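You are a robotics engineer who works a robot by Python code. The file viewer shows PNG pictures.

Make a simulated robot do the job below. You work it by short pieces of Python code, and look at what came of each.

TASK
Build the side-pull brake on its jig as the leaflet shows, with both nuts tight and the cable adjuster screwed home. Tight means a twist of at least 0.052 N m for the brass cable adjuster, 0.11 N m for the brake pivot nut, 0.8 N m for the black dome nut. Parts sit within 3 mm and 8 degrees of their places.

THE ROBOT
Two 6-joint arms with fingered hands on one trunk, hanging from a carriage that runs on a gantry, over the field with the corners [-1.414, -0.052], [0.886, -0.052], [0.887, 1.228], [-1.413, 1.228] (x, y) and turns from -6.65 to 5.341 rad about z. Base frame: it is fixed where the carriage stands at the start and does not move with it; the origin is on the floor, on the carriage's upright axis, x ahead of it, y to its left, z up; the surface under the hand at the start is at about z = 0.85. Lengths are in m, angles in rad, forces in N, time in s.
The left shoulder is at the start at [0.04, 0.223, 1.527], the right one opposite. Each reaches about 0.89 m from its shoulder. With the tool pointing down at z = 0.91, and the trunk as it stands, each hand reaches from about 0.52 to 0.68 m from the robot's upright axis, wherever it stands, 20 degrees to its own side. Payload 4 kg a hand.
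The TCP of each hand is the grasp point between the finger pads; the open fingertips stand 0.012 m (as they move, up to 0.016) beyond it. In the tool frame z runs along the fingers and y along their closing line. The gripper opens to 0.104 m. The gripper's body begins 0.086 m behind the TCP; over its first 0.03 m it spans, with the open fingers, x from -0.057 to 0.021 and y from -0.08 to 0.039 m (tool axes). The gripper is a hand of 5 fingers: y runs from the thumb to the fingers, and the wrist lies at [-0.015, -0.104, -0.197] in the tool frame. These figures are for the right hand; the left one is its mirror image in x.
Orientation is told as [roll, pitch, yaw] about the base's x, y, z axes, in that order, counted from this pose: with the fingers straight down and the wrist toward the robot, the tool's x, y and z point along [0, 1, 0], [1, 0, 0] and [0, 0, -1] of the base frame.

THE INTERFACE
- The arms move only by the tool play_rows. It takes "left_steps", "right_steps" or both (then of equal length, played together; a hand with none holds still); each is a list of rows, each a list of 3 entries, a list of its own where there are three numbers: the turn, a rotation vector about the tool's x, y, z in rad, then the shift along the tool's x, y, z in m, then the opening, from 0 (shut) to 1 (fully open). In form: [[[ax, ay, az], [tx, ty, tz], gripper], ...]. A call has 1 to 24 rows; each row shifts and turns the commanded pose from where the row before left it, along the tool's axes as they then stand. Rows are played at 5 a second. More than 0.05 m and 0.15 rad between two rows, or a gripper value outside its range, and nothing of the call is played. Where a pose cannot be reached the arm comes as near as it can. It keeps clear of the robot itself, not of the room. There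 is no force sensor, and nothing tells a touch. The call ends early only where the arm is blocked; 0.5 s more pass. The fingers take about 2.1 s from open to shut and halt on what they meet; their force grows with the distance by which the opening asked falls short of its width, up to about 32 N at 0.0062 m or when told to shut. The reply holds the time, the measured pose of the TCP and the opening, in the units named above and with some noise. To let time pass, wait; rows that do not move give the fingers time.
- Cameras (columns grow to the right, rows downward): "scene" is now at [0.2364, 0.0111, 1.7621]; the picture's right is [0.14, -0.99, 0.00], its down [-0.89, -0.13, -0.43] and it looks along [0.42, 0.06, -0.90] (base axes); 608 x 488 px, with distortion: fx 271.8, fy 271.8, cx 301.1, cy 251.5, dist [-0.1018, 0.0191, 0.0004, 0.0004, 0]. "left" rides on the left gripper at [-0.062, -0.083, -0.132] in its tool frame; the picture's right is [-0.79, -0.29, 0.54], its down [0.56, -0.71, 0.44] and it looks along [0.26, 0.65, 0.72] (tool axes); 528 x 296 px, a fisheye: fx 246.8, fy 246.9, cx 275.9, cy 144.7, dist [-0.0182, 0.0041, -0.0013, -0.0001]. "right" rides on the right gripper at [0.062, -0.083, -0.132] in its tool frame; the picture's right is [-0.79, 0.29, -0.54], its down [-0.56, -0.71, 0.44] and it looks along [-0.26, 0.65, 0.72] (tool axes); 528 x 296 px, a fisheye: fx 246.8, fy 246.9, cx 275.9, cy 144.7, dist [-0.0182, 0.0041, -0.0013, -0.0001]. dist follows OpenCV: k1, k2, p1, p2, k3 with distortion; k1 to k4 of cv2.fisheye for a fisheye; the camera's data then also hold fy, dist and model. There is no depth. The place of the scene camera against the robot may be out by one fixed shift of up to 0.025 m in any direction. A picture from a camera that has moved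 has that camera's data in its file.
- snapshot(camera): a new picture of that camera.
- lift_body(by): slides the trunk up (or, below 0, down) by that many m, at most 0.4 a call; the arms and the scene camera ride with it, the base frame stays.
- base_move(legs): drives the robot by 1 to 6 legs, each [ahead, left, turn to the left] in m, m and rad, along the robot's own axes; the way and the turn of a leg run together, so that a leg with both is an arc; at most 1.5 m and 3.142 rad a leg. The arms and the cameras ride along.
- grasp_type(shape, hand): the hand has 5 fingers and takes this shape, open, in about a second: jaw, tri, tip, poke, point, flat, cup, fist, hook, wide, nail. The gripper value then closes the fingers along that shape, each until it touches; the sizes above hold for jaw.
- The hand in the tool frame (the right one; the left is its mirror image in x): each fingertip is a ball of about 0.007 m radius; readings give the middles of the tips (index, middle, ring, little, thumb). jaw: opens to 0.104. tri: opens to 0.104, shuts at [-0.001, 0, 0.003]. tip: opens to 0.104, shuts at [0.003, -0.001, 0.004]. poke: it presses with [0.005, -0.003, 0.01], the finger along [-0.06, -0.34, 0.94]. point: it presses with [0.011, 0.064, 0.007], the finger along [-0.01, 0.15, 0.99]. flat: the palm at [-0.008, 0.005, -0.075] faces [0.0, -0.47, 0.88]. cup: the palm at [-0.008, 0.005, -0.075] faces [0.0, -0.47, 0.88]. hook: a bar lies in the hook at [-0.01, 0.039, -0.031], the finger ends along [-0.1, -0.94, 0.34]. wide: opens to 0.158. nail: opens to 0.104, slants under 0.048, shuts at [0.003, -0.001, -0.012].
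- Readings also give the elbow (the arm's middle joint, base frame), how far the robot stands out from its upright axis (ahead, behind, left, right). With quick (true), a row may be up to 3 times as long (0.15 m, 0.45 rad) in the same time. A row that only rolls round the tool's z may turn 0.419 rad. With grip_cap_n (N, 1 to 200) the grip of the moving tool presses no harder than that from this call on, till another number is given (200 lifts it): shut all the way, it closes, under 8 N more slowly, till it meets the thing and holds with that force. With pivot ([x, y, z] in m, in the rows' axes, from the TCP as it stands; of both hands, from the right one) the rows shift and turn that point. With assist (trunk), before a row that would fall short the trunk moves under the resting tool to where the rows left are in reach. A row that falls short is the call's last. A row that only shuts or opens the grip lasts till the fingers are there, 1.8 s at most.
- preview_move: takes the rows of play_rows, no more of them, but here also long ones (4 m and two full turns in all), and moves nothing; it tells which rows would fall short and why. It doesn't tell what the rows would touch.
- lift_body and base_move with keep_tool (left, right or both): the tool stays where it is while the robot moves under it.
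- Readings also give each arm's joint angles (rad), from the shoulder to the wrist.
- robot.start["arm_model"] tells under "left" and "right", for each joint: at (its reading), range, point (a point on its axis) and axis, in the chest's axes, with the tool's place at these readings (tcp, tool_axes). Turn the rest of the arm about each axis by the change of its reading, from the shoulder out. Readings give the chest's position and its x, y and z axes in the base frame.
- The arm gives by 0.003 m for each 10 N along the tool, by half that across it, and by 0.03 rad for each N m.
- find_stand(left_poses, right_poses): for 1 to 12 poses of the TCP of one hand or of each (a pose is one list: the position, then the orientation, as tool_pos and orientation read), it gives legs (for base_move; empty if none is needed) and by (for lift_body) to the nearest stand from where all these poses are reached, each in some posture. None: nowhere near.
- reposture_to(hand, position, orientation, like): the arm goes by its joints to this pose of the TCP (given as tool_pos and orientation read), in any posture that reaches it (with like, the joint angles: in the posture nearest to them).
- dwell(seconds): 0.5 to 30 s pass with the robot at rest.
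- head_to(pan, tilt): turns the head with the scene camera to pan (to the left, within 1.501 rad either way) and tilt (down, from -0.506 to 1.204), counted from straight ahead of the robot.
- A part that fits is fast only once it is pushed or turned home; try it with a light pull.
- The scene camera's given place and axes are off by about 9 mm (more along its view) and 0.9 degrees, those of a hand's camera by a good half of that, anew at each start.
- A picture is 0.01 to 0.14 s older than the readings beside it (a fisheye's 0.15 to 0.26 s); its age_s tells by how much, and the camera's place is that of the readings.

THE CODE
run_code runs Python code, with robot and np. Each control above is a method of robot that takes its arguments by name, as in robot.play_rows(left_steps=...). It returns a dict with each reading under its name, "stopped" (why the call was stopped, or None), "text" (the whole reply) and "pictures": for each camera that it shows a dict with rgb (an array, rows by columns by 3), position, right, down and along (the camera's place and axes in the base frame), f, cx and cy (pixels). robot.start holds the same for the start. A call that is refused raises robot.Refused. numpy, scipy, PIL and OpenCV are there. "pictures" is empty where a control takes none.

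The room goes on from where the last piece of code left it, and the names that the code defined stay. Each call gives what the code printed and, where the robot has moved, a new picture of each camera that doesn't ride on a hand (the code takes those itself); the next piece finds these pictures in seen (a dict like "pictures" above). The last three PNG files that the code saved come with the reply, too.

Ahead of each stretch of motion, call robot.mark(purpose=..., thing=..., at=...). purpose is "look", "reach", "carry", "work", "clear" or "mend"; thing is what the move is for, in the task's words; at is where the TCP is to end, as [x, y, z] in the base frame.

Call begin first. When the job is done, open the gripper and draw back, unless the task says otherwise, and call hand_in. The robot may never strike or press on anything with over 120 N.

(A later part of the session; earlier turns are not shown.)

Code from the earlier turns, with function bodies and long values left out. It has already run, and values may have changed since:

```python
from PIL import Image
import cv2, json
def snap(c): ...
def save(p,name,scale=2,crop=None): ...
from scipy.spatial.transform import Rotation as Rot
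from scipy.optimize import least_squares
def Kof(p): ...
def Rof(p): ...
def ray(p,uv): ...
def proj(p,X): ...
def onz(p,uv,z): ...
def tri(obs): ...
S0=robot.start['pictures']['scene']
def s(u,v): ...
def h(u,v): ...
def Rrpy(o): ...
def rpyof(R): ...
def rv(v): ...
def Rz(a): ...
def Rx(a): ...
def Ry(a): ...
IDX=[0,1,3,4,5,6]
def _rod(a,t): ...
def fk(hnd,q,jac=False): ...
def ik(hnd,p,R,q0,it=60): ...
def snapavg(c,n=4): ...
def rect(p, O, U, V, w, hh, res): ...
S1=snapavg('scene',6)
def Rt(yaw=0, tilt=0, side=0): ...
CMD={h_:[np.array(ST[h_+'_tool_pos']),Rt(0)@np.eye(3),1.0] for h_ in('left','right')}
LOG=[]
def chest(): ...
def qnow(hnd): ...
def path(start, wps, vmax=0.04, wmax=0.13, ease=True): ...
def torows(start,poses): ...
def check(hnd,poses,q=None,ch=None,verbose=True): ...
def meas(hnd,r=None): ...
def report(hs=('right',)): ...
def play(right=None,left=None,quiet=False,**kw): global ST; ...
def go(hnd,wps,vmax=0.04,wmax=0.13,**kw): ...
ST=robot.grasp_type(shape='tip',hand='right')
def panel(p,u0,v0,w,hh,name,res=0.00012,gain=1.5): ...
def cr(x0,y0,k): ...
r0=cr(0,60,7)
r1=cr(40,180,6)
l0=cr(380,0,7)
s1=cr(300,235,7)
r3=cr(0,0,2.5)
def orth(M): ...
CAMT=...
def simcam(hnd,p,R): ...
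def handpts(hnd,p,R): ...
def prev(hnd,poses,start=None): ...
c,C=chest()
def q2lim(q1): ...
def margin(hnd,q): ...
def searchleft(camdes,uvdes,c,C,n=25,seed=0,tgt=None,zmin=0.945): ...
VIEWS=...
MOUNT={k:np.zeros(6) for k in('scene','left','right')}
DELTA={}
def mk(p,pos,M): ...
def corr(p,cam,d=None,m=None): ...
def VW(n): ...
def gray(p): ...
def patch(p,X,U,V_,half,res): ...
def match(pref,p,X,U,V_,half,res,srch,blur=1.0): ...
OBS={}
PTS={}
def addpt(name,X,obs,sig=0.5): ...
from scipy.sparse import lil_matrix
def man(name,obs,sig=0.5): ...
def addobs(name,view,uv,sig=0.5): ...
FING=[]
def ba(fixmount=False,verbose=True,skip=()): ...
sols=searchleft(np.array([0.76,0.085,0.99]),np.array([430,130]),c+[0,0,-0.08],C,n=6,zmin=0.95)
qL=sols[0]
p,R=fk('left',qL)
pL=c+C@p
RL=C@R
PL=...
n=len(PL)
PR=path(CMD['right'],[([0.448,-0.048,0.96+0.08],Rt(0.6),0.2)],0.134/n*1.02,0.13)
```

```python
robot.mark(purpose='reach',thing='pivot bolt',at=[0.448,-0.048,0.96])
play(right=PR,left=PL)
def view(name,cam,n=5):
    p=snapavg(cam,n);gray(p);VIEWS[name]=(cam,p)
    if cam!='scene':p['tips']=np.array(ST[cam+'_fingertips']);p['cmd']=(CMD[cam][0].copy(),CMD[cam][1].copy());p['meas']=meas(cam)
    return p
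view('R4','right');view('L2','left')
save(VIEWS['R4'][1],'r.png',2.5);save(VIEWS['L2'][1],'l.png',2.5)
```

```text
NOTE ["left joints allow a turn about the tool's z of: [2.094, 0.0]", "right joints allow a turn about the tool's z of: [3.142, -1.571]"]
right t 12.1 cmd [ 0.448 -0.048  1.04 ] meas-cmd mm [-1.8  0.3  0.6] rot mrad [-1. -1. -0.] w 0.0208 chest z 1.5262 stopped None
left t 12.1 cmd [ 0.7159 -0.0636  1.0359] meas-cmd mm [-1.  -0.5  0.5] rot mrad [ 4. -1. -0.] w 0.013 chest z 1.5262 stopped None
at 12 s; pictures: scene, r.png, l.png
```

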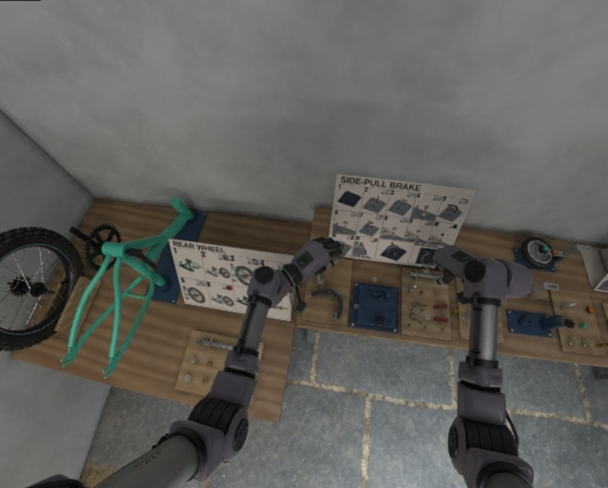

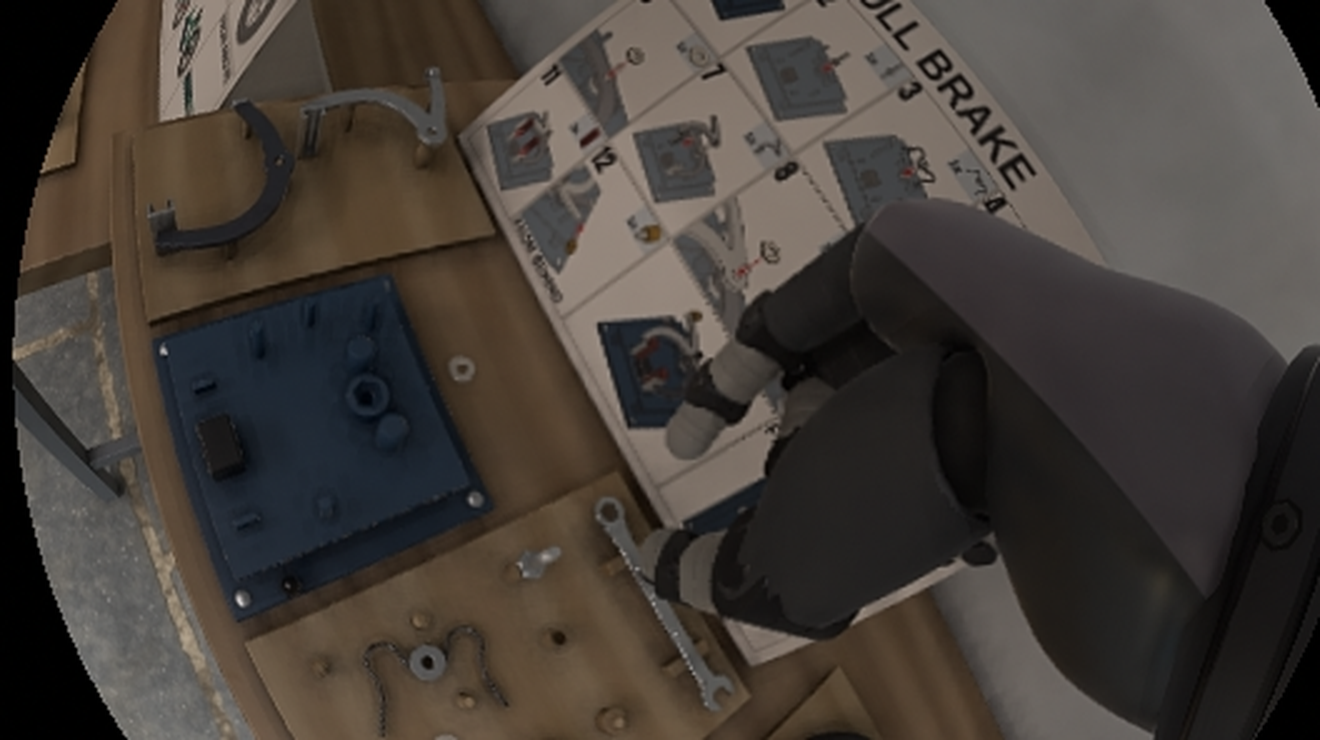

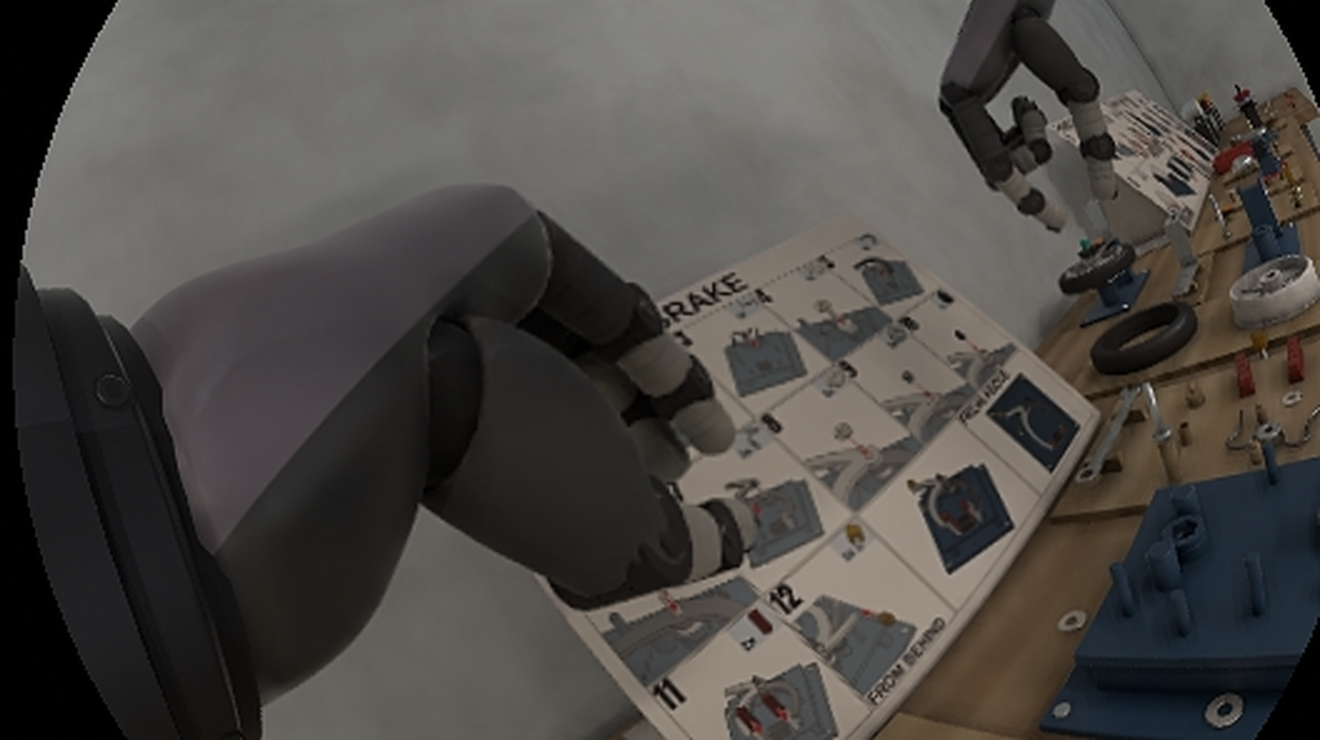

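```python
z0=np.mean([robot.start['chest position'][2]]+[l_[3]['chest position'][2] for l_ in LOG])
ST=robot.lift_body(by=-0.08)
for k in CMD:CMD[k][0]=CMD[k][0]+[0,0,-0.08]
report(('right','left'));print(z0)
view('R5','right');view('L3','left');view('S2','scene')
save(VIEWS['R5'][1],'r.png',2.5);save(VIEWS['L3'][1],'l.png',2.5)
```

```text
right t 13.6 cmd [ 0.448 -0.048  0.96 ] meas-cmd mm [-0.6  0.9  1.3] rot mrad [-1. -1. -0.] w 0.0208 chest z 1.4458 stopped None
left t 13.6 cmd [ 0.7159 -0.0636  0.9559] meas-cmd mm [-0.8 -0.9 -0.3] rot mrad [ 4. -1. -0.] w 0.0084 chest z 1.4458 stopped None
1.5267000000000002
at 14 s; pictures: scene, r.png, l.png
```

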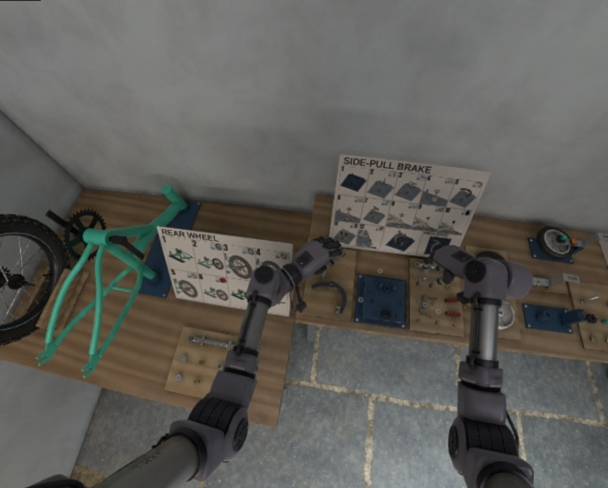

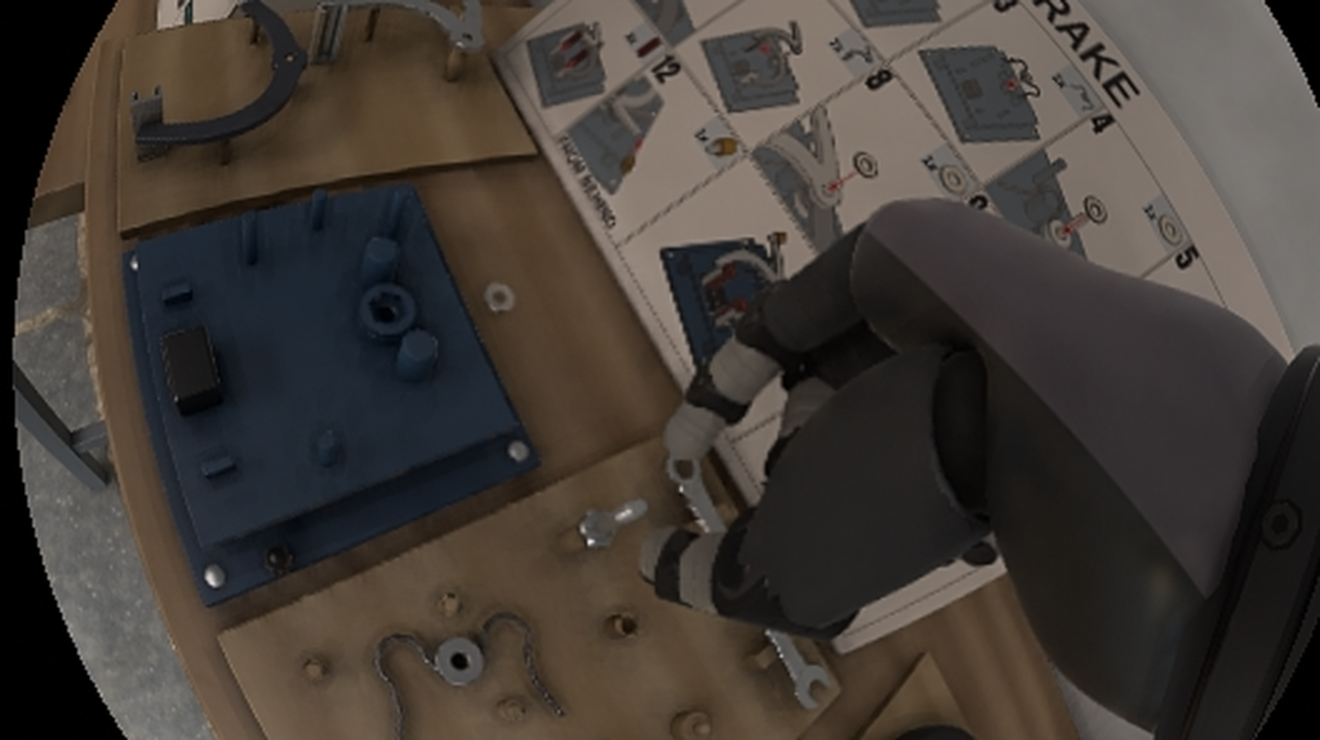

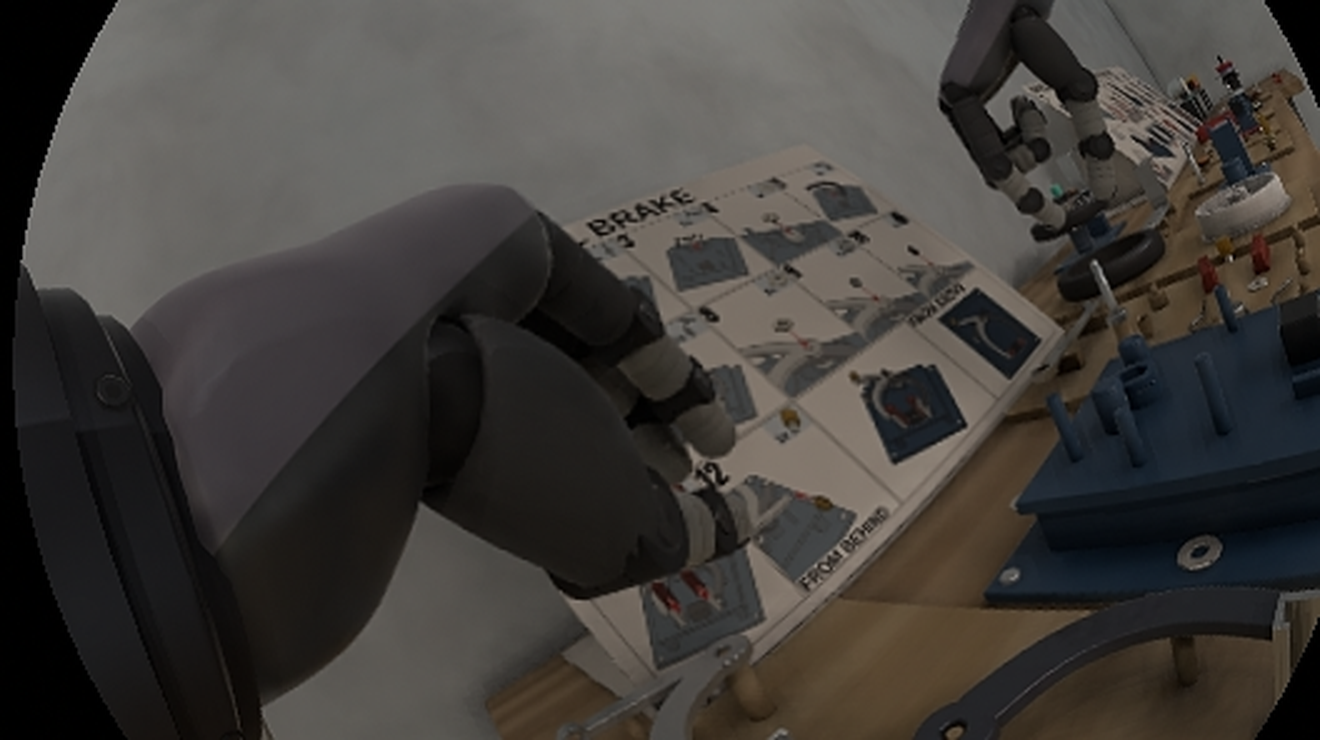

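```python
from PIL import ImageDraw
def leafplane():
    P=np.array([PTS[k] for k in PTS if k.startswith('lf')]);m=np.median(P,0)
    for i in range(4):
        u,s_,vt=np.linalg.svd(P-P.mean(0));d=(P-P.mean(0))@vt[2];P=P[np.abs(d)<max(2.5*d.std(),0.001)]
    n=vt[2]*np.sign(vt[2][2]);U=np.cross([0,0,1],n);U/=np.linalg.norm(U);return P.mean(0),U,np.cross(U,n),n
def autoadd(n,srch=0.006,thr=0.85,names=None):
    m0,U,V_,nn=leafplane();cnt=0;p=VW(n)
    for k in PTS:
        if names is not None and k not in names:continue
        X=PTS[k]
        if k.startswith('lf'):
            ref='R1';pr=VW(ref);d=ray(pr,OBS[k][ref][0]);X=pr['position']+d*((m0-pr['position'])@nn/(d@nn))
            m=match(pr,p,X,U,V_,0.02,0.0007,srch,2.0)
            if m and m[1]>thr:addobs(k,n,m[0],0.4);cnt+=1
    return cnt
for n in('R4','R5','L2','L3','S2','S1','L1'):print(n,autoadd(n,0.008))
ba(verbose=False)
def frame(p,X,mode):
    if mode=='top':return np.array([-1.,0,0]),np.array([0,1.,0])
    d=X-p['position'];d/=np.linalg.norm(d);U=np.cross(d,[0,0,1]);U/=np.linalg.norm(U);return U,np.cross(d,U)
class Z:
    def __init__(s,v,X,half=0.02,mode='side',size=600,gain=None,grid=0.005):
        s.p=VW(v) if isinstance(v,str) else v;s.X=np.array(X,float);s.half=half;s.size=size;s.U,s.V=frame(s.p,s.X,mode);s.res=2*half/size;s.name=v if isinstance(v,str) else ''
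        a=rect(s.p,s.X-half*s.U-half*s.V,s.U,s.V,2*half+1e-9,2*half+1e-9,s.res).astype(float)
        g=gain or min(4,235/max(np.percentile(a,99.5),1));a=255*(np.clip(a*g,0,255)/255)**0.85
        s.im=Image.fromarray(a.astype(np.uint8));s.d=ImageDraw.Draw(s.im);s.d.text((3,3),s.name,fill=(255,255,0))
        if grid:
            for k in range(-int(half/grid),int(half/grid)+1):
                t=size/2+k*grid/s.res;s.d.line([t,size-8,t,size],fill=(255,255,0));s.d.line([0,t,8,t],fill=(255,255,0))
    def px(s,Y):
        Y=np.atleast_2d(Y);n=np.cross(s.U,s.V);c_=s.p['position'];d=Y-c_;Q=c_+d*(((s.X-c_)@n)/(d@n))[:,None]-s.X
        return np.c_[Q@s.U,Q@s.V]/s.res+s.size/2
    def pt3(s,u,v): return s.X+(u-s.size/2)*s.res*s.U+(v-s.size/2)*s.res*s.V
    def uv(s,u,v): return proj(s.p,s.pt3(u,v))
    def dot(s,Y,col=(255,0,0)):
        for u,v in s.px(Y):s.d.line([u-4,v,u+4,v],fill=col);s.d.line([u,v-4,u,v+4],fill=col)
        return s
    def line(s,Y,col=(0,255,0),dash=True):
        P=s.px(Y)
        if dash:
            for a,b in zip(P[:-1],P[1:]):
                n=max(1,int(np.linalg.norm(b-a)/7))
                for t in np.arange(n)/n:q=a+(b-a)*t;s.d.rectangle([q[0]-.5,q[1]-.5,q[0]+.5,q[1]+.5],fill=col)
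        else:s.d.line([tuple(q) for q in P],fill=col)
        return s
    def circ(s,X,r,col=(0,255,0),R=np.eye(3),n=32,a0=0):
        t=np.linspace(0,2*np.pi,n+1)+a0;return s.line(X+r*np.c_[np.cos(t),np.sin(t),0*t]@R.T,col)
    def ball(s,X,r,col=(0,255,255)):
        U,V_=frame(s.p,np.array(X,float),'side');return s.circ(X,r,col,np.c_[U,V_,np.cross(U,V_)])
def show(zs,name='a.png',cols=3):
    w=zs[0].size;rows=(len(zs)+cols-1)//cols;im=Image.new('RGB',(w*min(cols,len(zs)),w*rows))
    for i,z in enumerate(zs):im.paste(z.im,((i%cols)*w,(i//cols)*w))
    im.save(name)
ZA=[Z(v,PTS['hole'],0.016,'top',500).dot(PTS['hole']) for v in('R5','R4','R1','R0','L0','L2')];show(ZA,'a.png')
ZB=[Z(v,[0.448,-0.052,0.895],0.035,'side',500).dot(PTS['bolt_top']) for v in('R5','R4','R3','R0','L2','L3')];show(ZB,'b.png')
print(MOUNT,PTS['hole'],PTS['bolt_top'])
```

```text
R4 61
R5 46
L2 79
L3 70
S2 4
S1 108
L1 26
{'scene': array([ 0.0015, -0.0216, -0.0047, -0.0005,  0.0114,  0.0106]), 'left': array([-0.0007, -0.0049,  0.0131,  0.0007,  0.0039, -0.0015]), 'right': array([-0.0038, -0.0045,  0.0045, -0.001 , -0.0005,  0.0001])} [ 0.555  -0.0124  0.89  ] [ 0.4492 -0.052   0.9204]
at 14 s; pictures: a.png, b.png
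```

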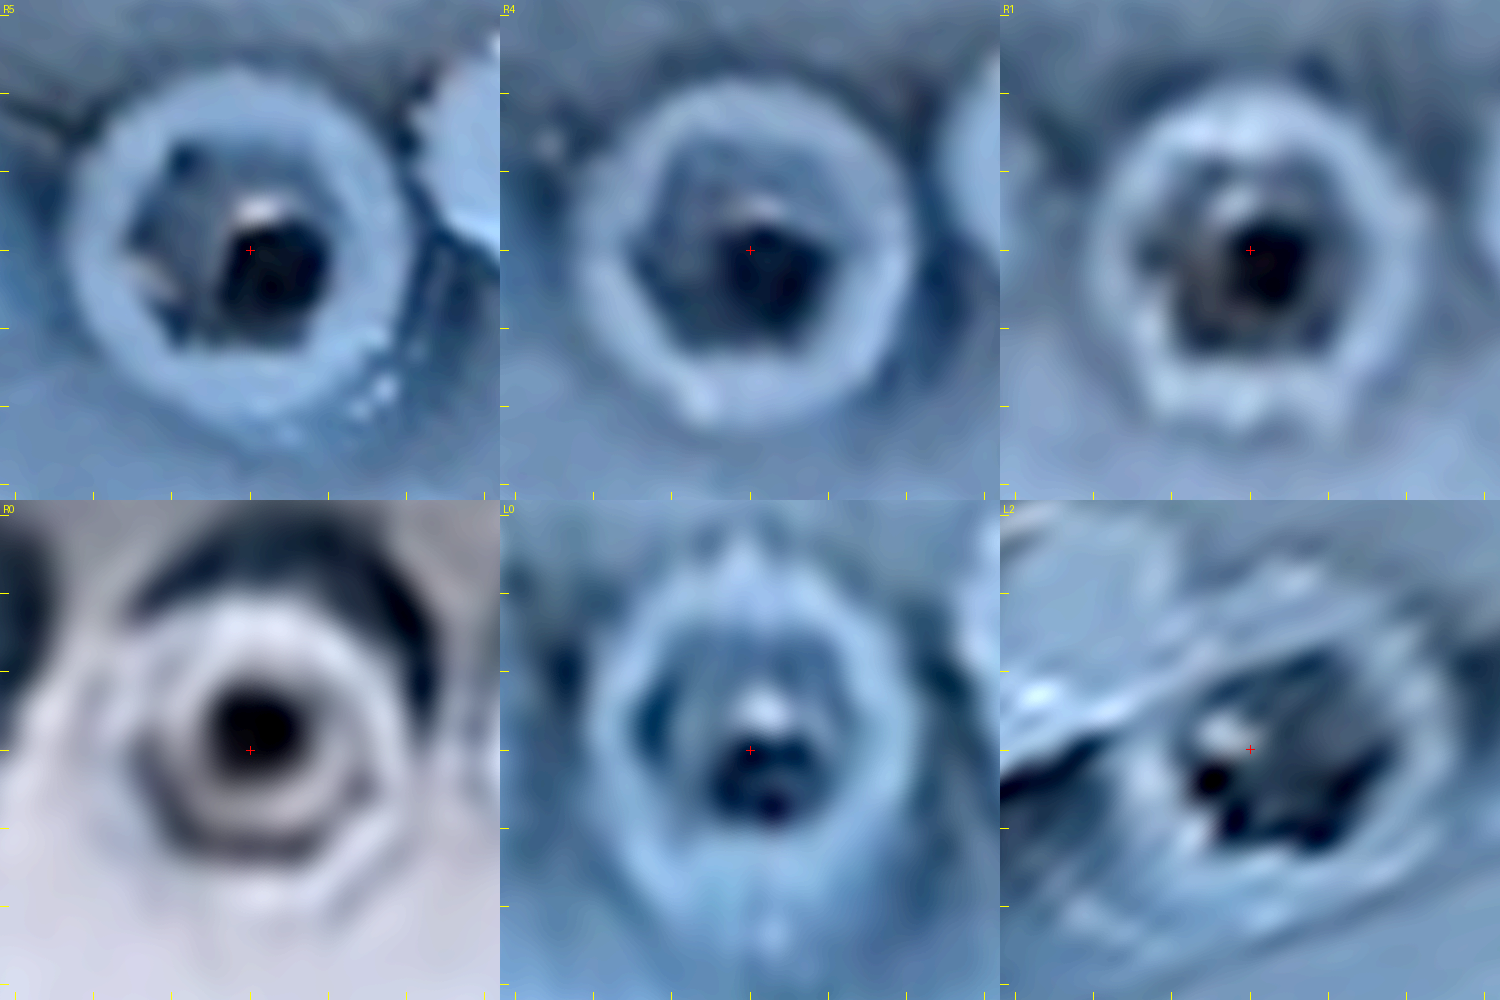

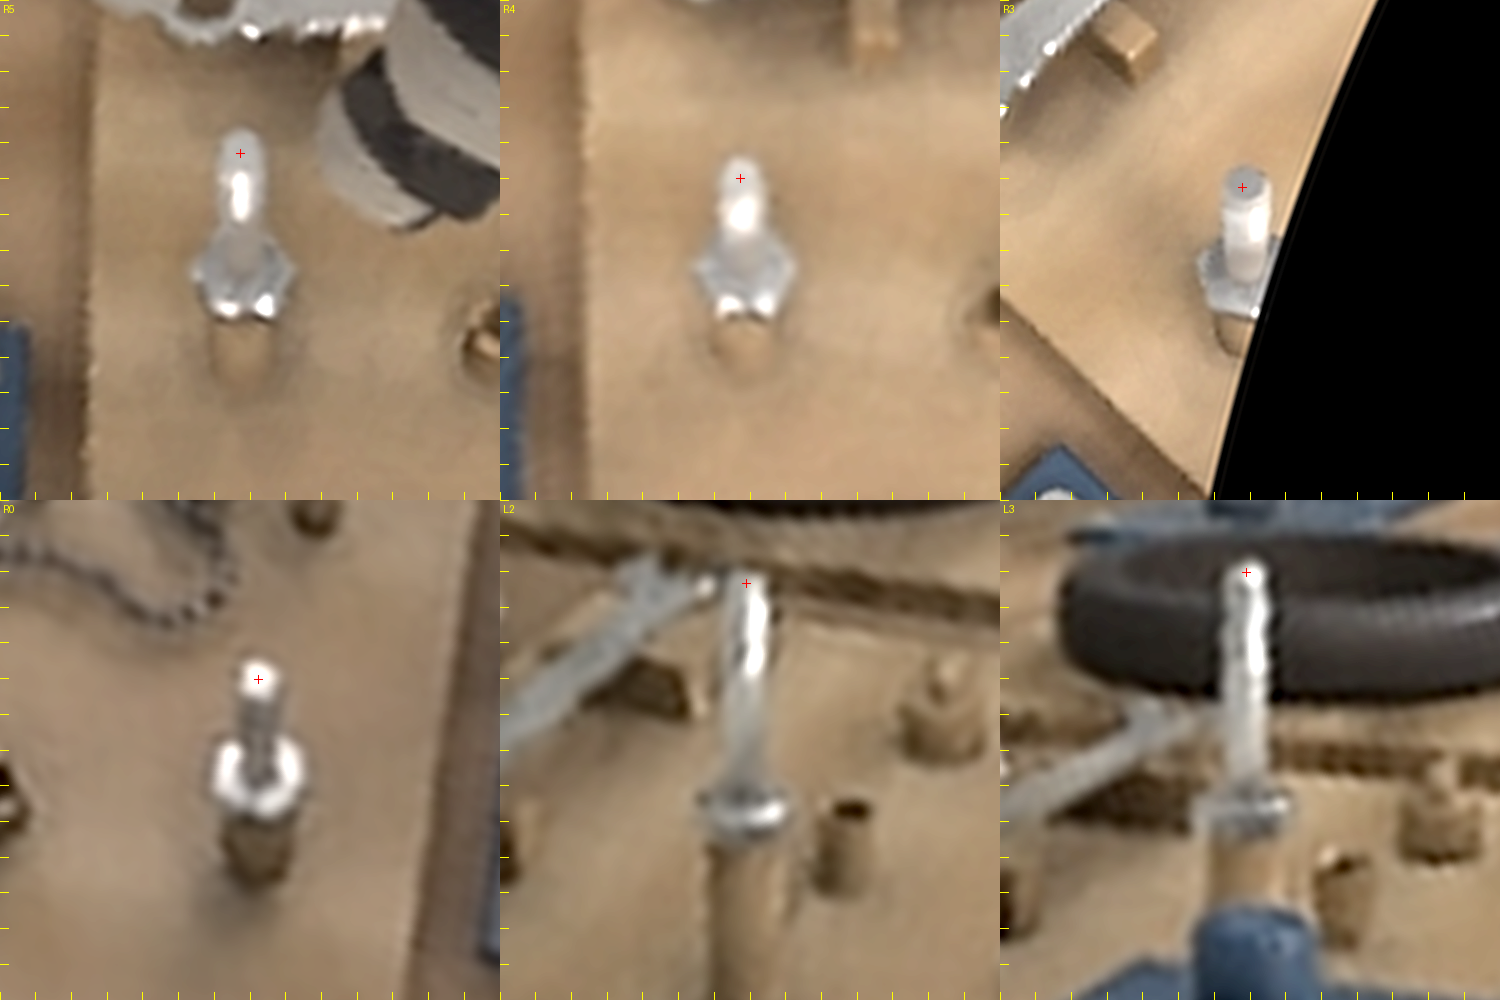

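```python
def ringfit(v,X,ro,ri=0,sign=1,srch=0.004,res=0.0001,pad=0.0025,chan=None):
    p=VW(v) if isinstance(v,str) else v;X=np.array(X,float)
    U,V_=np.array([1.,0,0]),np.array([0,1.,0]);half=ro+pad
    if chan is not None:p=dict(p);p['g']=(p['rgb'].astype(np.float32)@np.array(chan,np.float32))
    b,ok=patch(p,X,U,V_,half+srch,res)
    n=int(round(half/res));a=np.arange(-n,n+1)*res;r=np.hypot(*np.meshgrid(a,a))
    t=cv2.GaussianBlur((sign*((r<ro)&(r>=ri))).astype(np.float32),(0,0),0.0005/res)
    m=cv2.matchTemplate(b,t,cv2.TM_CCOEFF_NORMED);j,i=np.unravel_index(m.argmax(),m.shape);cc=(m.shape[0]-1)/2
    Y=X+(i-cc)*res*U+(j-cc)*res*V_
    return proj(p,Y),float(m.max()),Y
def inview(v,X,mg=6):
    p=VW(v) if isinstance(v,str) else v;u,w=proj(p,X);H,W=p['rgb'].shape[:2]
    return mg<u<W-mg and mg<w<H-mg and (X-p['position'])@p['along']>0
man('washerL',dict(L2=r3(1224,710),L3=r3(1200,552),S1=s1(392,497)))
hand=[v for v in VIEWS if v[0]!='S']
for nm,ro,ri in(('washerB',0.007,0.0032),('washerL',0.007,0.0032),('spring',0.0085,0.0033),('scr_bl',0.004,0),('scr_br',0.004,0),('scr_fl',0.004,0),('scr_fr',0.004,0),('hole',0.011,0.007),('ring',0.009,0.0052)):
    o=[]
    for v in hand:
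        if not inview(v,PTS[nm]):continue
        uv,sc,Y=ringfit(v,PTS[nm],ro,ri,chan=[0,0,1],srch=0.003)
        o.append((v,round(sc,2),((Y-PTS[nm])[:2]*1000).round(1).tolist()))
    print(nm,PTS[nm],o)
zs=[]
for v in('R5','R3','R2','R1'):
    p=VIEWS[v][1];T={'R5':p.get('tips'),'R3':np.array(LOG[1][3]['right_fingertips']),'R2':np.array(LOG[0][3]['right_fingertips']),'R1':np.array(robot.start['right_fingertips'])}[v]
    p['tips']=T
    cam=corr(simcam('right',np.zeros(3),np.eye(3)),'right');cam['rgb']=p['rgb']
    for i in(0,4):
        zs.append(Z(cam,T[i],0.015,'side',400).ball(T[i],0.007))
show(zs,'a.png',4)
T=CMD['right'][0]+VIEWS['R5'][1]['tips']@CMD['right'][1].T
show([Z('L3',CMD['right'][0]+[0,0,0.02],0.06,'side',900).ball(T[0],0.007).ball(T[4],0.007).ball(T[1],0.007)],'b.png')
```

```text
washerB [ 0.568 -0.083  0.848] [('L0', 0.8, [-0.4, -0.3]), ('R0', 0.85, [0.1, 0.5]), ('R1', 0.87, [-0.6, 0.1]), ('R2', 0.72, [0.0, -0.7]), ('R3', 0.84, [0.1, 0.2]), ('R4', 0.82, [-0.4, 0.1]), ('L2', 0.79, [-1.2, -0.3]), ('R5', 0.82, [0.1, -0.3]), ('L3', 0.41, [-1.8, -2.9])]
washerL [0.6248 0.0226 0.8537] [('L0', 0.54, [2.9, -1.4]), ('R0', 0.3, [2.5, 1.9]), ('R1', 0.65, [1.4, 0.4]), ('R4', 0.2, [3.0, -3.0]), ('L2', 0.69, [1.0, 0.6]), ('R5', 0.13, [0.0, -3.0]), ('L3', 0.7, [0.7, 0.7])]
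spring [0.4297 0.013  0.8631] [('R0', 0.93, [-0.1, -0.6]), ('R1', 0.87, [-0.4, 0.7]), ('R4', 0.84, [-0.7, 1.0]), ('L2', 0.73, [2.6, 1.6]), ('R5', 0.77, [-0.5, 0.7]), ('L3', 0.19, [3.0, 3.0])]
scr_bl [ 0.6307 -0.0534  0.8552] [('L0', 0.68, [0.9, -0.1]), ('R0', 0.9, [-0.2, 0.5]), ('R1', 0.92, [-0.1, 0.5]), ('R2', 0.85, [0.2, 0.1]), ('R4', 0.7, [1.0, -1.2]), ('L2', 0.95, [0.9, 0.5]), ('R5', 0.56, [3.0, 3.0]), ('L3', 0.87, [1.4, 1.3])]
scr_br [ 0.4933 -0.053   0.8543] [('R0', 0.85, [-0.4, 0.4]), ('R1', 0.88, [-0.1, 0.4]), ('R3', 0.87, [-0.1, 0.2]), ('R4', 0.91, [-0.3, 0.2]), ('L2', 0.21, [1.7, -3.0]), ('R5', 0.95, [0.0, -0.4]), ('L3', 0.46, [-1.3, 2.3])]
scr_fl [0.6308 0.0843 0.8558] [('L0', 0.87, [-0.3, -0.2]), ('R0', 0.84, [0.0, -0.9]), ('R1', 0.82, [-0.3, 0.6]), ('R4', 0.7, [-0.8, 1.2]), ('R5', 0.55, [-0.6, 0.5])]
scr_fr [0.4935 0.0838 0.8547] [('L0', 0.8, [0.2, 0.2]), ('R0', 0.9, [-0.3, 0.4]), ('R4', 0.81, [-0.4, 1.5]), ('R5', 0.79, [-0.1, 1.2])]
hole [ 0.555  -0.0124  0.89  ] [('L0', 0.7, [0.2, -0.8]), ('R0', 0.41, [0.7, 1.4]), ('R1', 0.66, [-0.4, 0.6]), ('R3', 0.07, [0.4, -0.5]), ('R4', 0.75, [0.4, 0.4]), ('L2', 0.48, [-2.0, 0.1]), ('R5', 0.74, [0.8, -0.1]), ('L3', 0.37, [-3.0, -0.8])]
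ring [ 0.4545 -0.1137  0.8715] [('R0', 0.79, [-0.5, 0.6]), ('R1', 0.77, [-1.0, 0.1]), ('R3', 0.72, [-0.9, 0.4]), ('R4', 0.76, [-1.0, 0.0]), ('L2', 0.7, [-1.5, -0.3]), ('R5', 0.52, [-1.4, 0.0]), ('L3', 0.02, [-3.0, 0.9])]
at 14 s; pictures: a.png, b.png
```

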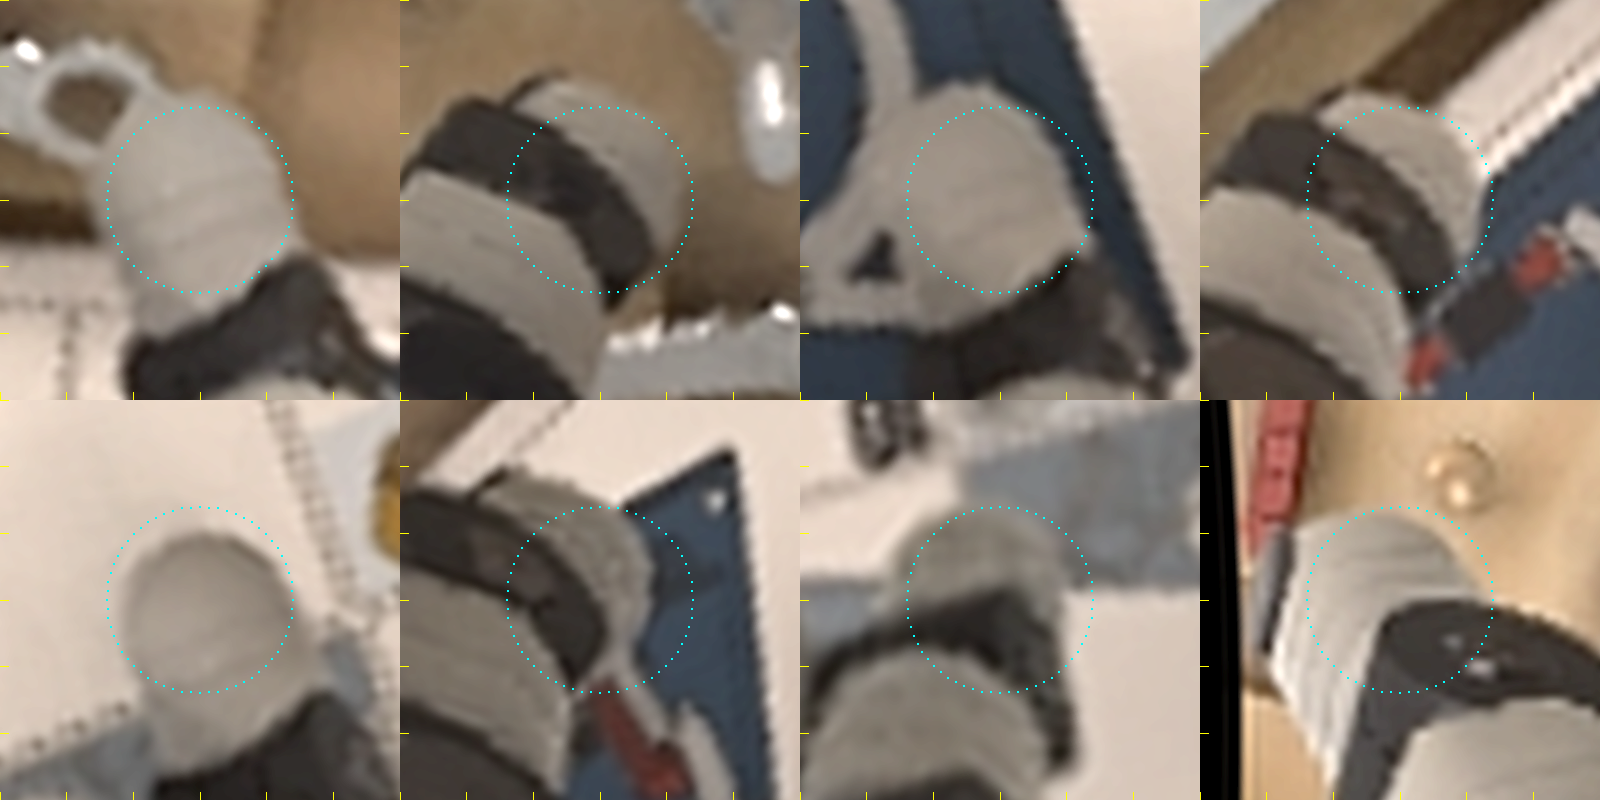

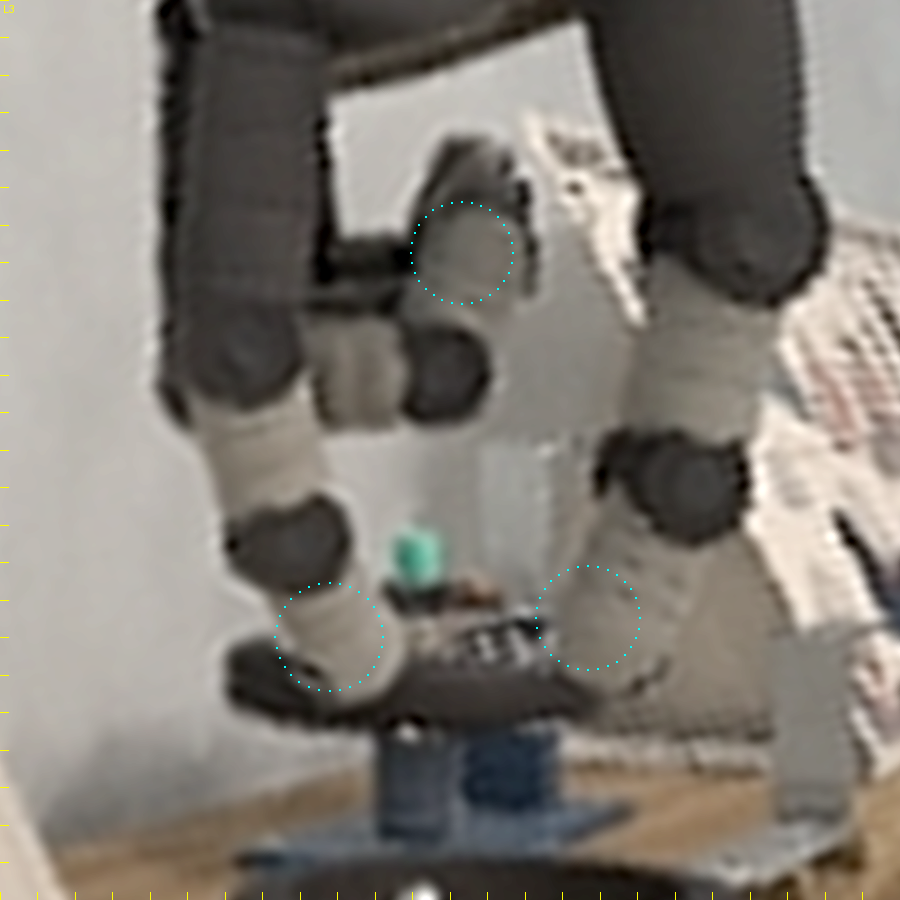

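```python
def toolfromcam(p,hnd):
    t,Rc=CAMT[hnd];R=Rof(p)@Rc.T;return p['position']-R@t,R
VIEWS['R2'][1]['cmd']=LOG[0][1:3];VIEWS['R3'][1]['cmd']=LOG[1][1:3]
VIEWS['R2'][1]['meas']=meas('right',LOG[0][3]);VIEWS['R3'][1]['meas']=meas('right',LOG[1][3])
for v in('R2','R3','R4','R5','L2','L3'):
    cam,p=VIEWS[v];pp,RR=toolfromcam(p,cam)
    print(v,'cam-cmd',((pp-p['cmd'][0])*1000).round(1),(Rot.from_matrix(RR@p['cmd'][1].T).as_rotvec()*1000).round(1),'meas-cmd',((p['meas'][0]-p['cmd'][0])*1000).round(1),(Rot.from_matrix(p['meas'][1]@p['cmd'][1].T).as_rotvec()*1000).round(1),'delta',(DELTA[v]*1000).round(1))
for k,pc,Rc,st in LOG:
    p,R=fk(k,np.array(st[k+'_joint angles'])[IDX]);print(k,((np.array([0.7391,0.4991,1.5273])+Rz(-1.572)@p-pc)*1000).round(1),(Rot.from_matrix(Rz(-1.572)@R@Rc.T).as_rotvec()*1000).round(1),st['chest position'],st['robot x, y, heading'],st['chest axes'])
```

```text
R2 cam-cmd [-0.4  0.4  0.2] [ 4.2  0.  -1.9] meas-cmd [ 0.4  1.1 -0.1] [ 4. -1.  0.] delta [ 1.5  1.6 -1.3 -1.6 -0.2  0.1]
R3 cam-cmd [-1.4 -0.9  0. ] [ 1.9 -2.6 -1.6] meas-cmd [ 0.  -0.7  0.5] [ 3.  -2.9 -1.6] delta [ 0.4  0.4  0.3  0.4  0.7 -0. ]
R4 cam-cmd [-0.7  1.8  0.3] [ 3.7 -0.7 -1.1] meas-cmd [-1.8  0.3  0.6] [-0.8 -0.6 -0.2] delta [ 1.1  0.5  0.4  0.1 -0.2 -0.6]
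R5 cam-cmd [-1.1  1.  -0.1] [ 5.3 -0.3 -1.2] meas-cmd [-0.6  0.9  1.3] [-0.8 -0.6 -0.2] delta [-0.8  0.1 -0.2 -0.3  0.7  0.5]
L2 cam-cmd [-0.1  0.8 -0.2] [ 5.1  0.9 -0.6] meas-cmd [-1.  -0.5  0.5] [ 4.2 -1.1 -0. ] delta [-0.7 -0.5  1.  -0.2 -0.4  0.1]
L3 cam-cmd [ 0.2 -0.3  0.4] [ 6.2  1.6 -0. ] meas-cmd [-0.8 -0.9 -0.3] [ 4.2 -1.1 -0. ] delta [-0.3 -0.2 -1.5 -0.3  0.6 -0.3]
right [-0.2  0.8 -0.7] [ 4.6  1.  -0.1] [0.7386, 0.4991, 1.527] [0.7401, 0.4991, -1.572] [[-0.0016, -1.0, -0.0001], [1.0, -0.0016, -0.0001], [0.0001, -0.0001, 1.0]]
right [-0.6 -1.   0.5] [ 0.6 -1.5  0.2] [0.739, 0.4989, 1.5262] [0.7402, 0.4991, -1.572] [[-0.0015, -1.0, 0.0001], [1.0, -0.0015, 0.0002], [-0.0002, 0.0001, 1.0]]
right [-0.8  0.2  0.3] [3.5 0.8 0.7] [0.7388, 0.4989, 1.5262] [0.7401, 0.4991, -1.572] [[-0.0016, -1.0, 0.0001], [1.0, -0.0016, -0.0001], [0.0001, 0.0001, 1.0]]
left [ 0.1 -0.   0.4] [2.7 0.1 1.5] [0.7388, 0.4989, 1.5262] [0.7401, 0.4991, -1.572] [[-0.0016, -1.0, 0.0001], [1.0, -0.0016, -0.0001], [0.0001, 0.0001, 1.0]]
at 14 s; pictures: none, as the robot has not moved
```

```python
RINGS=dict(washerB=(0.007,0.0032),washerL=(0.007,0.0032),spring=(0.0085,0.0033),scr_bl=(0.004,0),scr_br=(0.004,0),scr_fl=(0.004,0),scr_fr=(0.004,0),ring=(0.009,0.0052))
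def autorings(v,thr=0.78,srch=0.003,names=None):
    o=[]
    for nm,(ro,ri) in RINGS.items():
        if names and nm not in names:continue
        if not inview(v,PTS[nm]):continue
        uv,sc,Y=ringfit(v,PTS[nm],ro,ri,chan=[0,0,1],srch=srch)
        if sc>thr and np.abs(Y-PTS[nm]).max()<srch-0.0002:addobs(nm,v,uv,0.4);o.append(nm)
    return o
for v in hand:autorings(v)
for v in('L2','L3'):addobs('washerL',v,ringfit(v,PTS['washerL'],0.007,0.0032,chan=[0,0,1])[0])
man('rim',dict(R5=ZA[0].uv(240,246),R4=ZA[1].uv(744-500,250),R1=ZA[2].uv(1254-1000,256),R0=ZA[3].uv(245,755-500),L0=ZA[4].uv(750-500,733-500),L2=ZA[5].uv(1285-1000,750-500)),0.5)
OBS['bolt_top']={}
for z,(u,v) in zip(ZB,[(241,148),(741-500,178),(1245-1000,185),(257,680-500),(748-500,580-500),(1246-1000,570-500)]):addobs('bolt_top',z.name,z.uv(u,v),0.5)
man('bolt_collar',{z.name:z.uv(u,v) for z,(u,v) in zip(ZB,[(243,268),(745-500,268),(1246-1000,268),(260,772-500),(745-500,800-500),(1245-1000,803-500)])},0.6)
ba()
def toolpose(v):
    cam,p=VIEWS[v];return toolfromcam(corr(p,cam,DELTA.get(v),np.zeros(6)),cam)
for v in('R2','R3','R4','R5','L2','L3'):
    pp,RR=toolpose(v);p=VIEWS[v][1];print(v,((pp-p['cmd'][0])*1000).round(1),(Rot.from_matrix(RR@p['cmd'][1].T).as_rotvec()*1000).round(1))
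```

```text
scene [  1.5 -21.9  -4.7  -0.2  11.5  11. ] sd [2.6 2.6 2.7 2.1 2.4 2.1]
left [-0.7 -4.5 12.9  0.7  4.1 -1.2] sd [2.6 2.3 1.8 1.4 1.4 0.8]
right [-3.1 -4.5  4.7 -1.2 -0.2  0.5] sd [1.9 1.9 2.  0.8 1.2 1.3]
S0 116 med px 0.18 [-7.4 -0.4 -4.2  0.1 -1.5 -0.2]
S1 121 med px 0.14 [ 0.1 -4.3  2.4  0.9  0.2  0.3]
L0 7 med px 0.20 [ 1.2  1.9 -0.7 -0.6  0.4 -0.2]
L1 28 med px 0.11 [-1.9  0.8  1.2  0.2 -0.5  0.5]
R0 81 med px 0.17 [ 0.5 -0.3  0.2  0.5  0.8 -0.3]
R1 122 med px 0.09 [-1.4 -2.6 -0.2  0.3 -0.4  0.2]
R2 57 med px 0.22 [ 1.8  1.7 -1.6 -1.5 -0.2  0.3]
R3 45 med px 0.24 [ 0.3  0.3  0.6  0.4  0.6 -0. ]
R4 68 med px 0.10 [ 0.9  0.5  0.5  0.2 -0.4 -0.7]
L2 85 med px 0.09 [-0.5 -0.5  1.2 -0.3 -0.3  0.1]
R5 52 med px 0.10 [-1.3 -0.  -0.3 -0.4  0.8  0.5]
L3 74 med px 0.11 [-0.2 -0.2 -1.6 -0.3  0.5 -0.3]
S2 4 med px 0.21 [ 0.3 -3.4  2.1  0.5 -0.1 -0.2]
hole [ 0.5551 -0.0124  0.8898] sd [1.2 1.2 2.9] {'R0': 0.1, 'R1': 0.2, 'L0': 0.2, 'S1': 0.5}
scr_bl [ 0.6309 -0.0533  0.8543] sd [0.7 0.6 1.8] {'R0': 0.4, 'R1': 0.1, 'R2': 0.2, 'S1': 0.1, 'S0': 0.3, 'L2': 0.2, 'L3': 0.1}
scr_br [ 0.4932 -0.0528  0.855 ] sd [0.7 0.6 2.1] {'R0': 0.1, 'R1': 0.2, 'R3': 0.1, 'S0': 0.3, 'R4': 0.1, 'R5': 0.1}
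scr_fl [0.6307 0.0844 0.8552] sd [1.  0.8 2.2] {'R0': 0.3, 'R1': 0.1, 'L0': 0.2, 'S1': 0.3, 'S0': 0.6}
scr_fr [0.4933 0.0847 0.8549] sd [0.9 0.7 2.2] {'R0': 0.3, 'L0': 0.3, 'S1': 0.2, 'S0': 0.1, 'R4': 0.2, 'R5': 0.1}
washerB [ 0.5678 -0.0828  0.8486] sd [0.7 0.6 1.8] {'R0': 0.2, 'R1': 0.2, 'R3': 0.1, 'R2': 1.4, 'L0': 0.2, 'S1': 0.1, 'S0': 0.2, 'R4': 0.2, 'L2': 0.1, 'R5': 0.1}
spring [0.4293 0.0134 0.8617] sd [0.9 0.7 2.3] {'R0': 0.2, 'R1': 0.0, 'S1': 0.4, 'S0': 0.5, 'R4': 0.1}
ring [ 0.4547 -0.1135  0.872 ] sd [0.8 0.8 2.1] {'R0': 0.3, 'R1': 0.2, 'R3': 0.3}
darkhole [ 0.7196 -0.0053  0.8799] sd [1.2 0.9 2.3] {'R0': 0.2, 'L0': 0.2, 'S1': 0.2, 'R1': 0.4}
silverhole [ 0.72   -0.1094  0.8867] sd [0.8 0.8 2. ] {'R0': 0.5, 'L0': 0.5, 'R2': 0.3, 'L1': 0.5, 'R1': 0.1, 'S1': 0.5}
l1bot [ 0.7446 -0.1498  0.8544] sd [1.3 1.5 2.9] {'L1': 0.2, 'R2': 0.2, 'R1': 1.9, 'S1': 0.7, 'S0': 0.6}
bolt_top [ 0.4491 -0.0522  0.9207] sd [0.8 0.6 1.8] {'R5': 0.3, 'R4': 0.2, 'R3': 0.2, 'R0': 0.2, 'L2': 0.1, 'L3': 0.2}
washerL [0.6254 0.0229 0.8534] sd [1.6 0.9 2.3] {'L2': 0.2, 'L3': 0.1, 'S1': 0.3}
rim [ 0.5548 -0.0121  0.8914] sd [0.8 0.6 1.8] {'R5': 0.0, 'R4': 0.1, 'R1': 0.1, 'R0': 0.3, 'L0': 0.1, 'L2': 0.3}
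bolt_collar [ 0.4489 -0.0525  0.8877] sd [0.8 0.6 1.8] {'R5': 0.5, 'R4': 0.2, 'R3': 0.3, 'R0': 0.4, 'L2': 0.2, 'L3': 0.2}
R2 [-2.3  0.6  0.4] [ 6.   1.7 -3.5]
R3 [-0.9 -0.3  0. ] [ 2.2 -2.3 -1. ]
R4 [-0.6  1.5 -0.5] [ 4.6 -0.3 -0.6]
R5 [-1.5  1.6  0.5] [ 4.  -0.3 -1.4]
L2 [-0.2  0.4 -0.1] [4.6 0.3 0.7]
L3 [-0.3  0.4  0.1] [ 6.   1.4 -1.6]
at 14 s; pictures: none, as the robot has not moved
```

```python
BIAS=np.array([-0.001,0.001,0.0]);RB=rv([-0.004,0,0.001])
def RT(yaw=0,tilt=0,side=0): return RB@Rt(yaw,tilt,side)
def tcp_for(X,R,pm): return np.array(X,float)-(RB.T@R)@np.array(pm)-BIAS
print(VIEWS['R5'][1]['tips'])
PM=np.array([0.0034,-0.0008,0.0036])
Rg=RT(0.6);G=tcp_for([0.449,-0.0523,0.911],Rg,PM)
robot.mark(purpose='reach',thing='pivot bolt',at=G.round(4).tolist())
go('right',[(G+[0,0,0.02],Rg,0.16,0.015),(G,Rg,0.16,0.01)])
def loc(v,rings=True,fast=True):
    # place one view against the map (points fixed)
    cam,p=VIEWS[v];DELTA[v]=np.zeros(6);n=autoadd(v,0.005)
    for it in range(2):
        ks=[k for k in PTS if v in OBS[k]];X=np.array([PTS[k] for k in ks]).reshape(-1,3);uv=np.array([OBS[k][v][0] for k in ks]).reshape(-1,2);sg=np.array([OBS[k][v][1]*(1.5 if k.startswith('lf') else 0.6) for k in ks])
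        def f(d):
            e=(proj(corr(p,cam,d),X).reshape(-1,2)-uv)/sg[:,None] if len(ks) else np.zeros((0,2));nn=np.linalg.norm(e,axis=1,keepdims=True)
            return np.r_[(e/(1+(nn/1.5)**2)**0.35).ravel(),d/np.array([.002]*3+[.0007]*3)]
        DELTA[v]=least_squares(f,DELTA[v],x_scale=1e-3).x
        if it==0:rg=autorings(v,srch=0.0025) if rings else []
    pp,RR=toolpose(v)
    print(v,'leaf',n,rg,'delta',(DELTA[v]*1000).round(1),'tool-cmd',((pp-p['cmd'][0])*1000).round(1),(Rot.from_matrix(RR@p['cmd'][1].T).as_rotvec()*1000).round(1))
NV={'right':5,'left':3}
def look(hnd='right',n=4):
    NV[hnd]+=1;v=hnd[0].upper()+str(NV[hnd]);view(v,hnd,n);loc(v);return v
def tipsw(v):
    pp,RR=toolpose(v);return pp+VIEWS[v][1]['tips']@RR.T
vr=look();vl=look('left');T=tipsw(vr);print(T[0],T[4],(T[0]+T[4])/2)
show([Z(v,[0.449,-0.0523,0.91],0.03,'side',700).ball(T[0],0.007).ball(T[4],0.007).line(np.array([PTS['bolt_top'],PTS['bolt_collar']])) for v in(vr,vl)])
```

```text
[[ 0.0063  0.0174  0.0042]
 [-0.0101 -0.0039 -0.047 ]
 [-0.0258 -0.0067 -0.0546]
 [-0.0425 -0.0098 -0.0626]
 [ 0.0001 -0.019   0.0027]]
NOTE ["right joints allow a turn about the tool's z of: [2.793, -1.047]"]
right t 14.9 cmd [ 0.4476 -0.0559  0.9146] meas-cmd mm [-1.1 -0.7 -0.2] rot mrad [-1. -1. -3.] w 0.0164 chest z 1.4458 stopped None
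R6 leaf 34 ['washerB', 'scr_br'] delta [ 1.4 -0.6  0.1  0.3 -0.2 -0.5] tool-cmd [-1.8  1.5 -1.2] [ 0.4 -3.4 -1.8]
L4 leaf 70 ['scr_bl'] delta [-0.2 -0.8 -1.  -0.3  0.5 -0.3] tool-cmd [-0.1  0.5 -0.1] [ 6.2  0.6 -0.8]
[ 0.4606 -0.0625  0.9091] [ 0.436  -0.04    0.9101] [ 0.4483 -0.0513  0.9096]
at 15 s; pictures: scene, a.png
```

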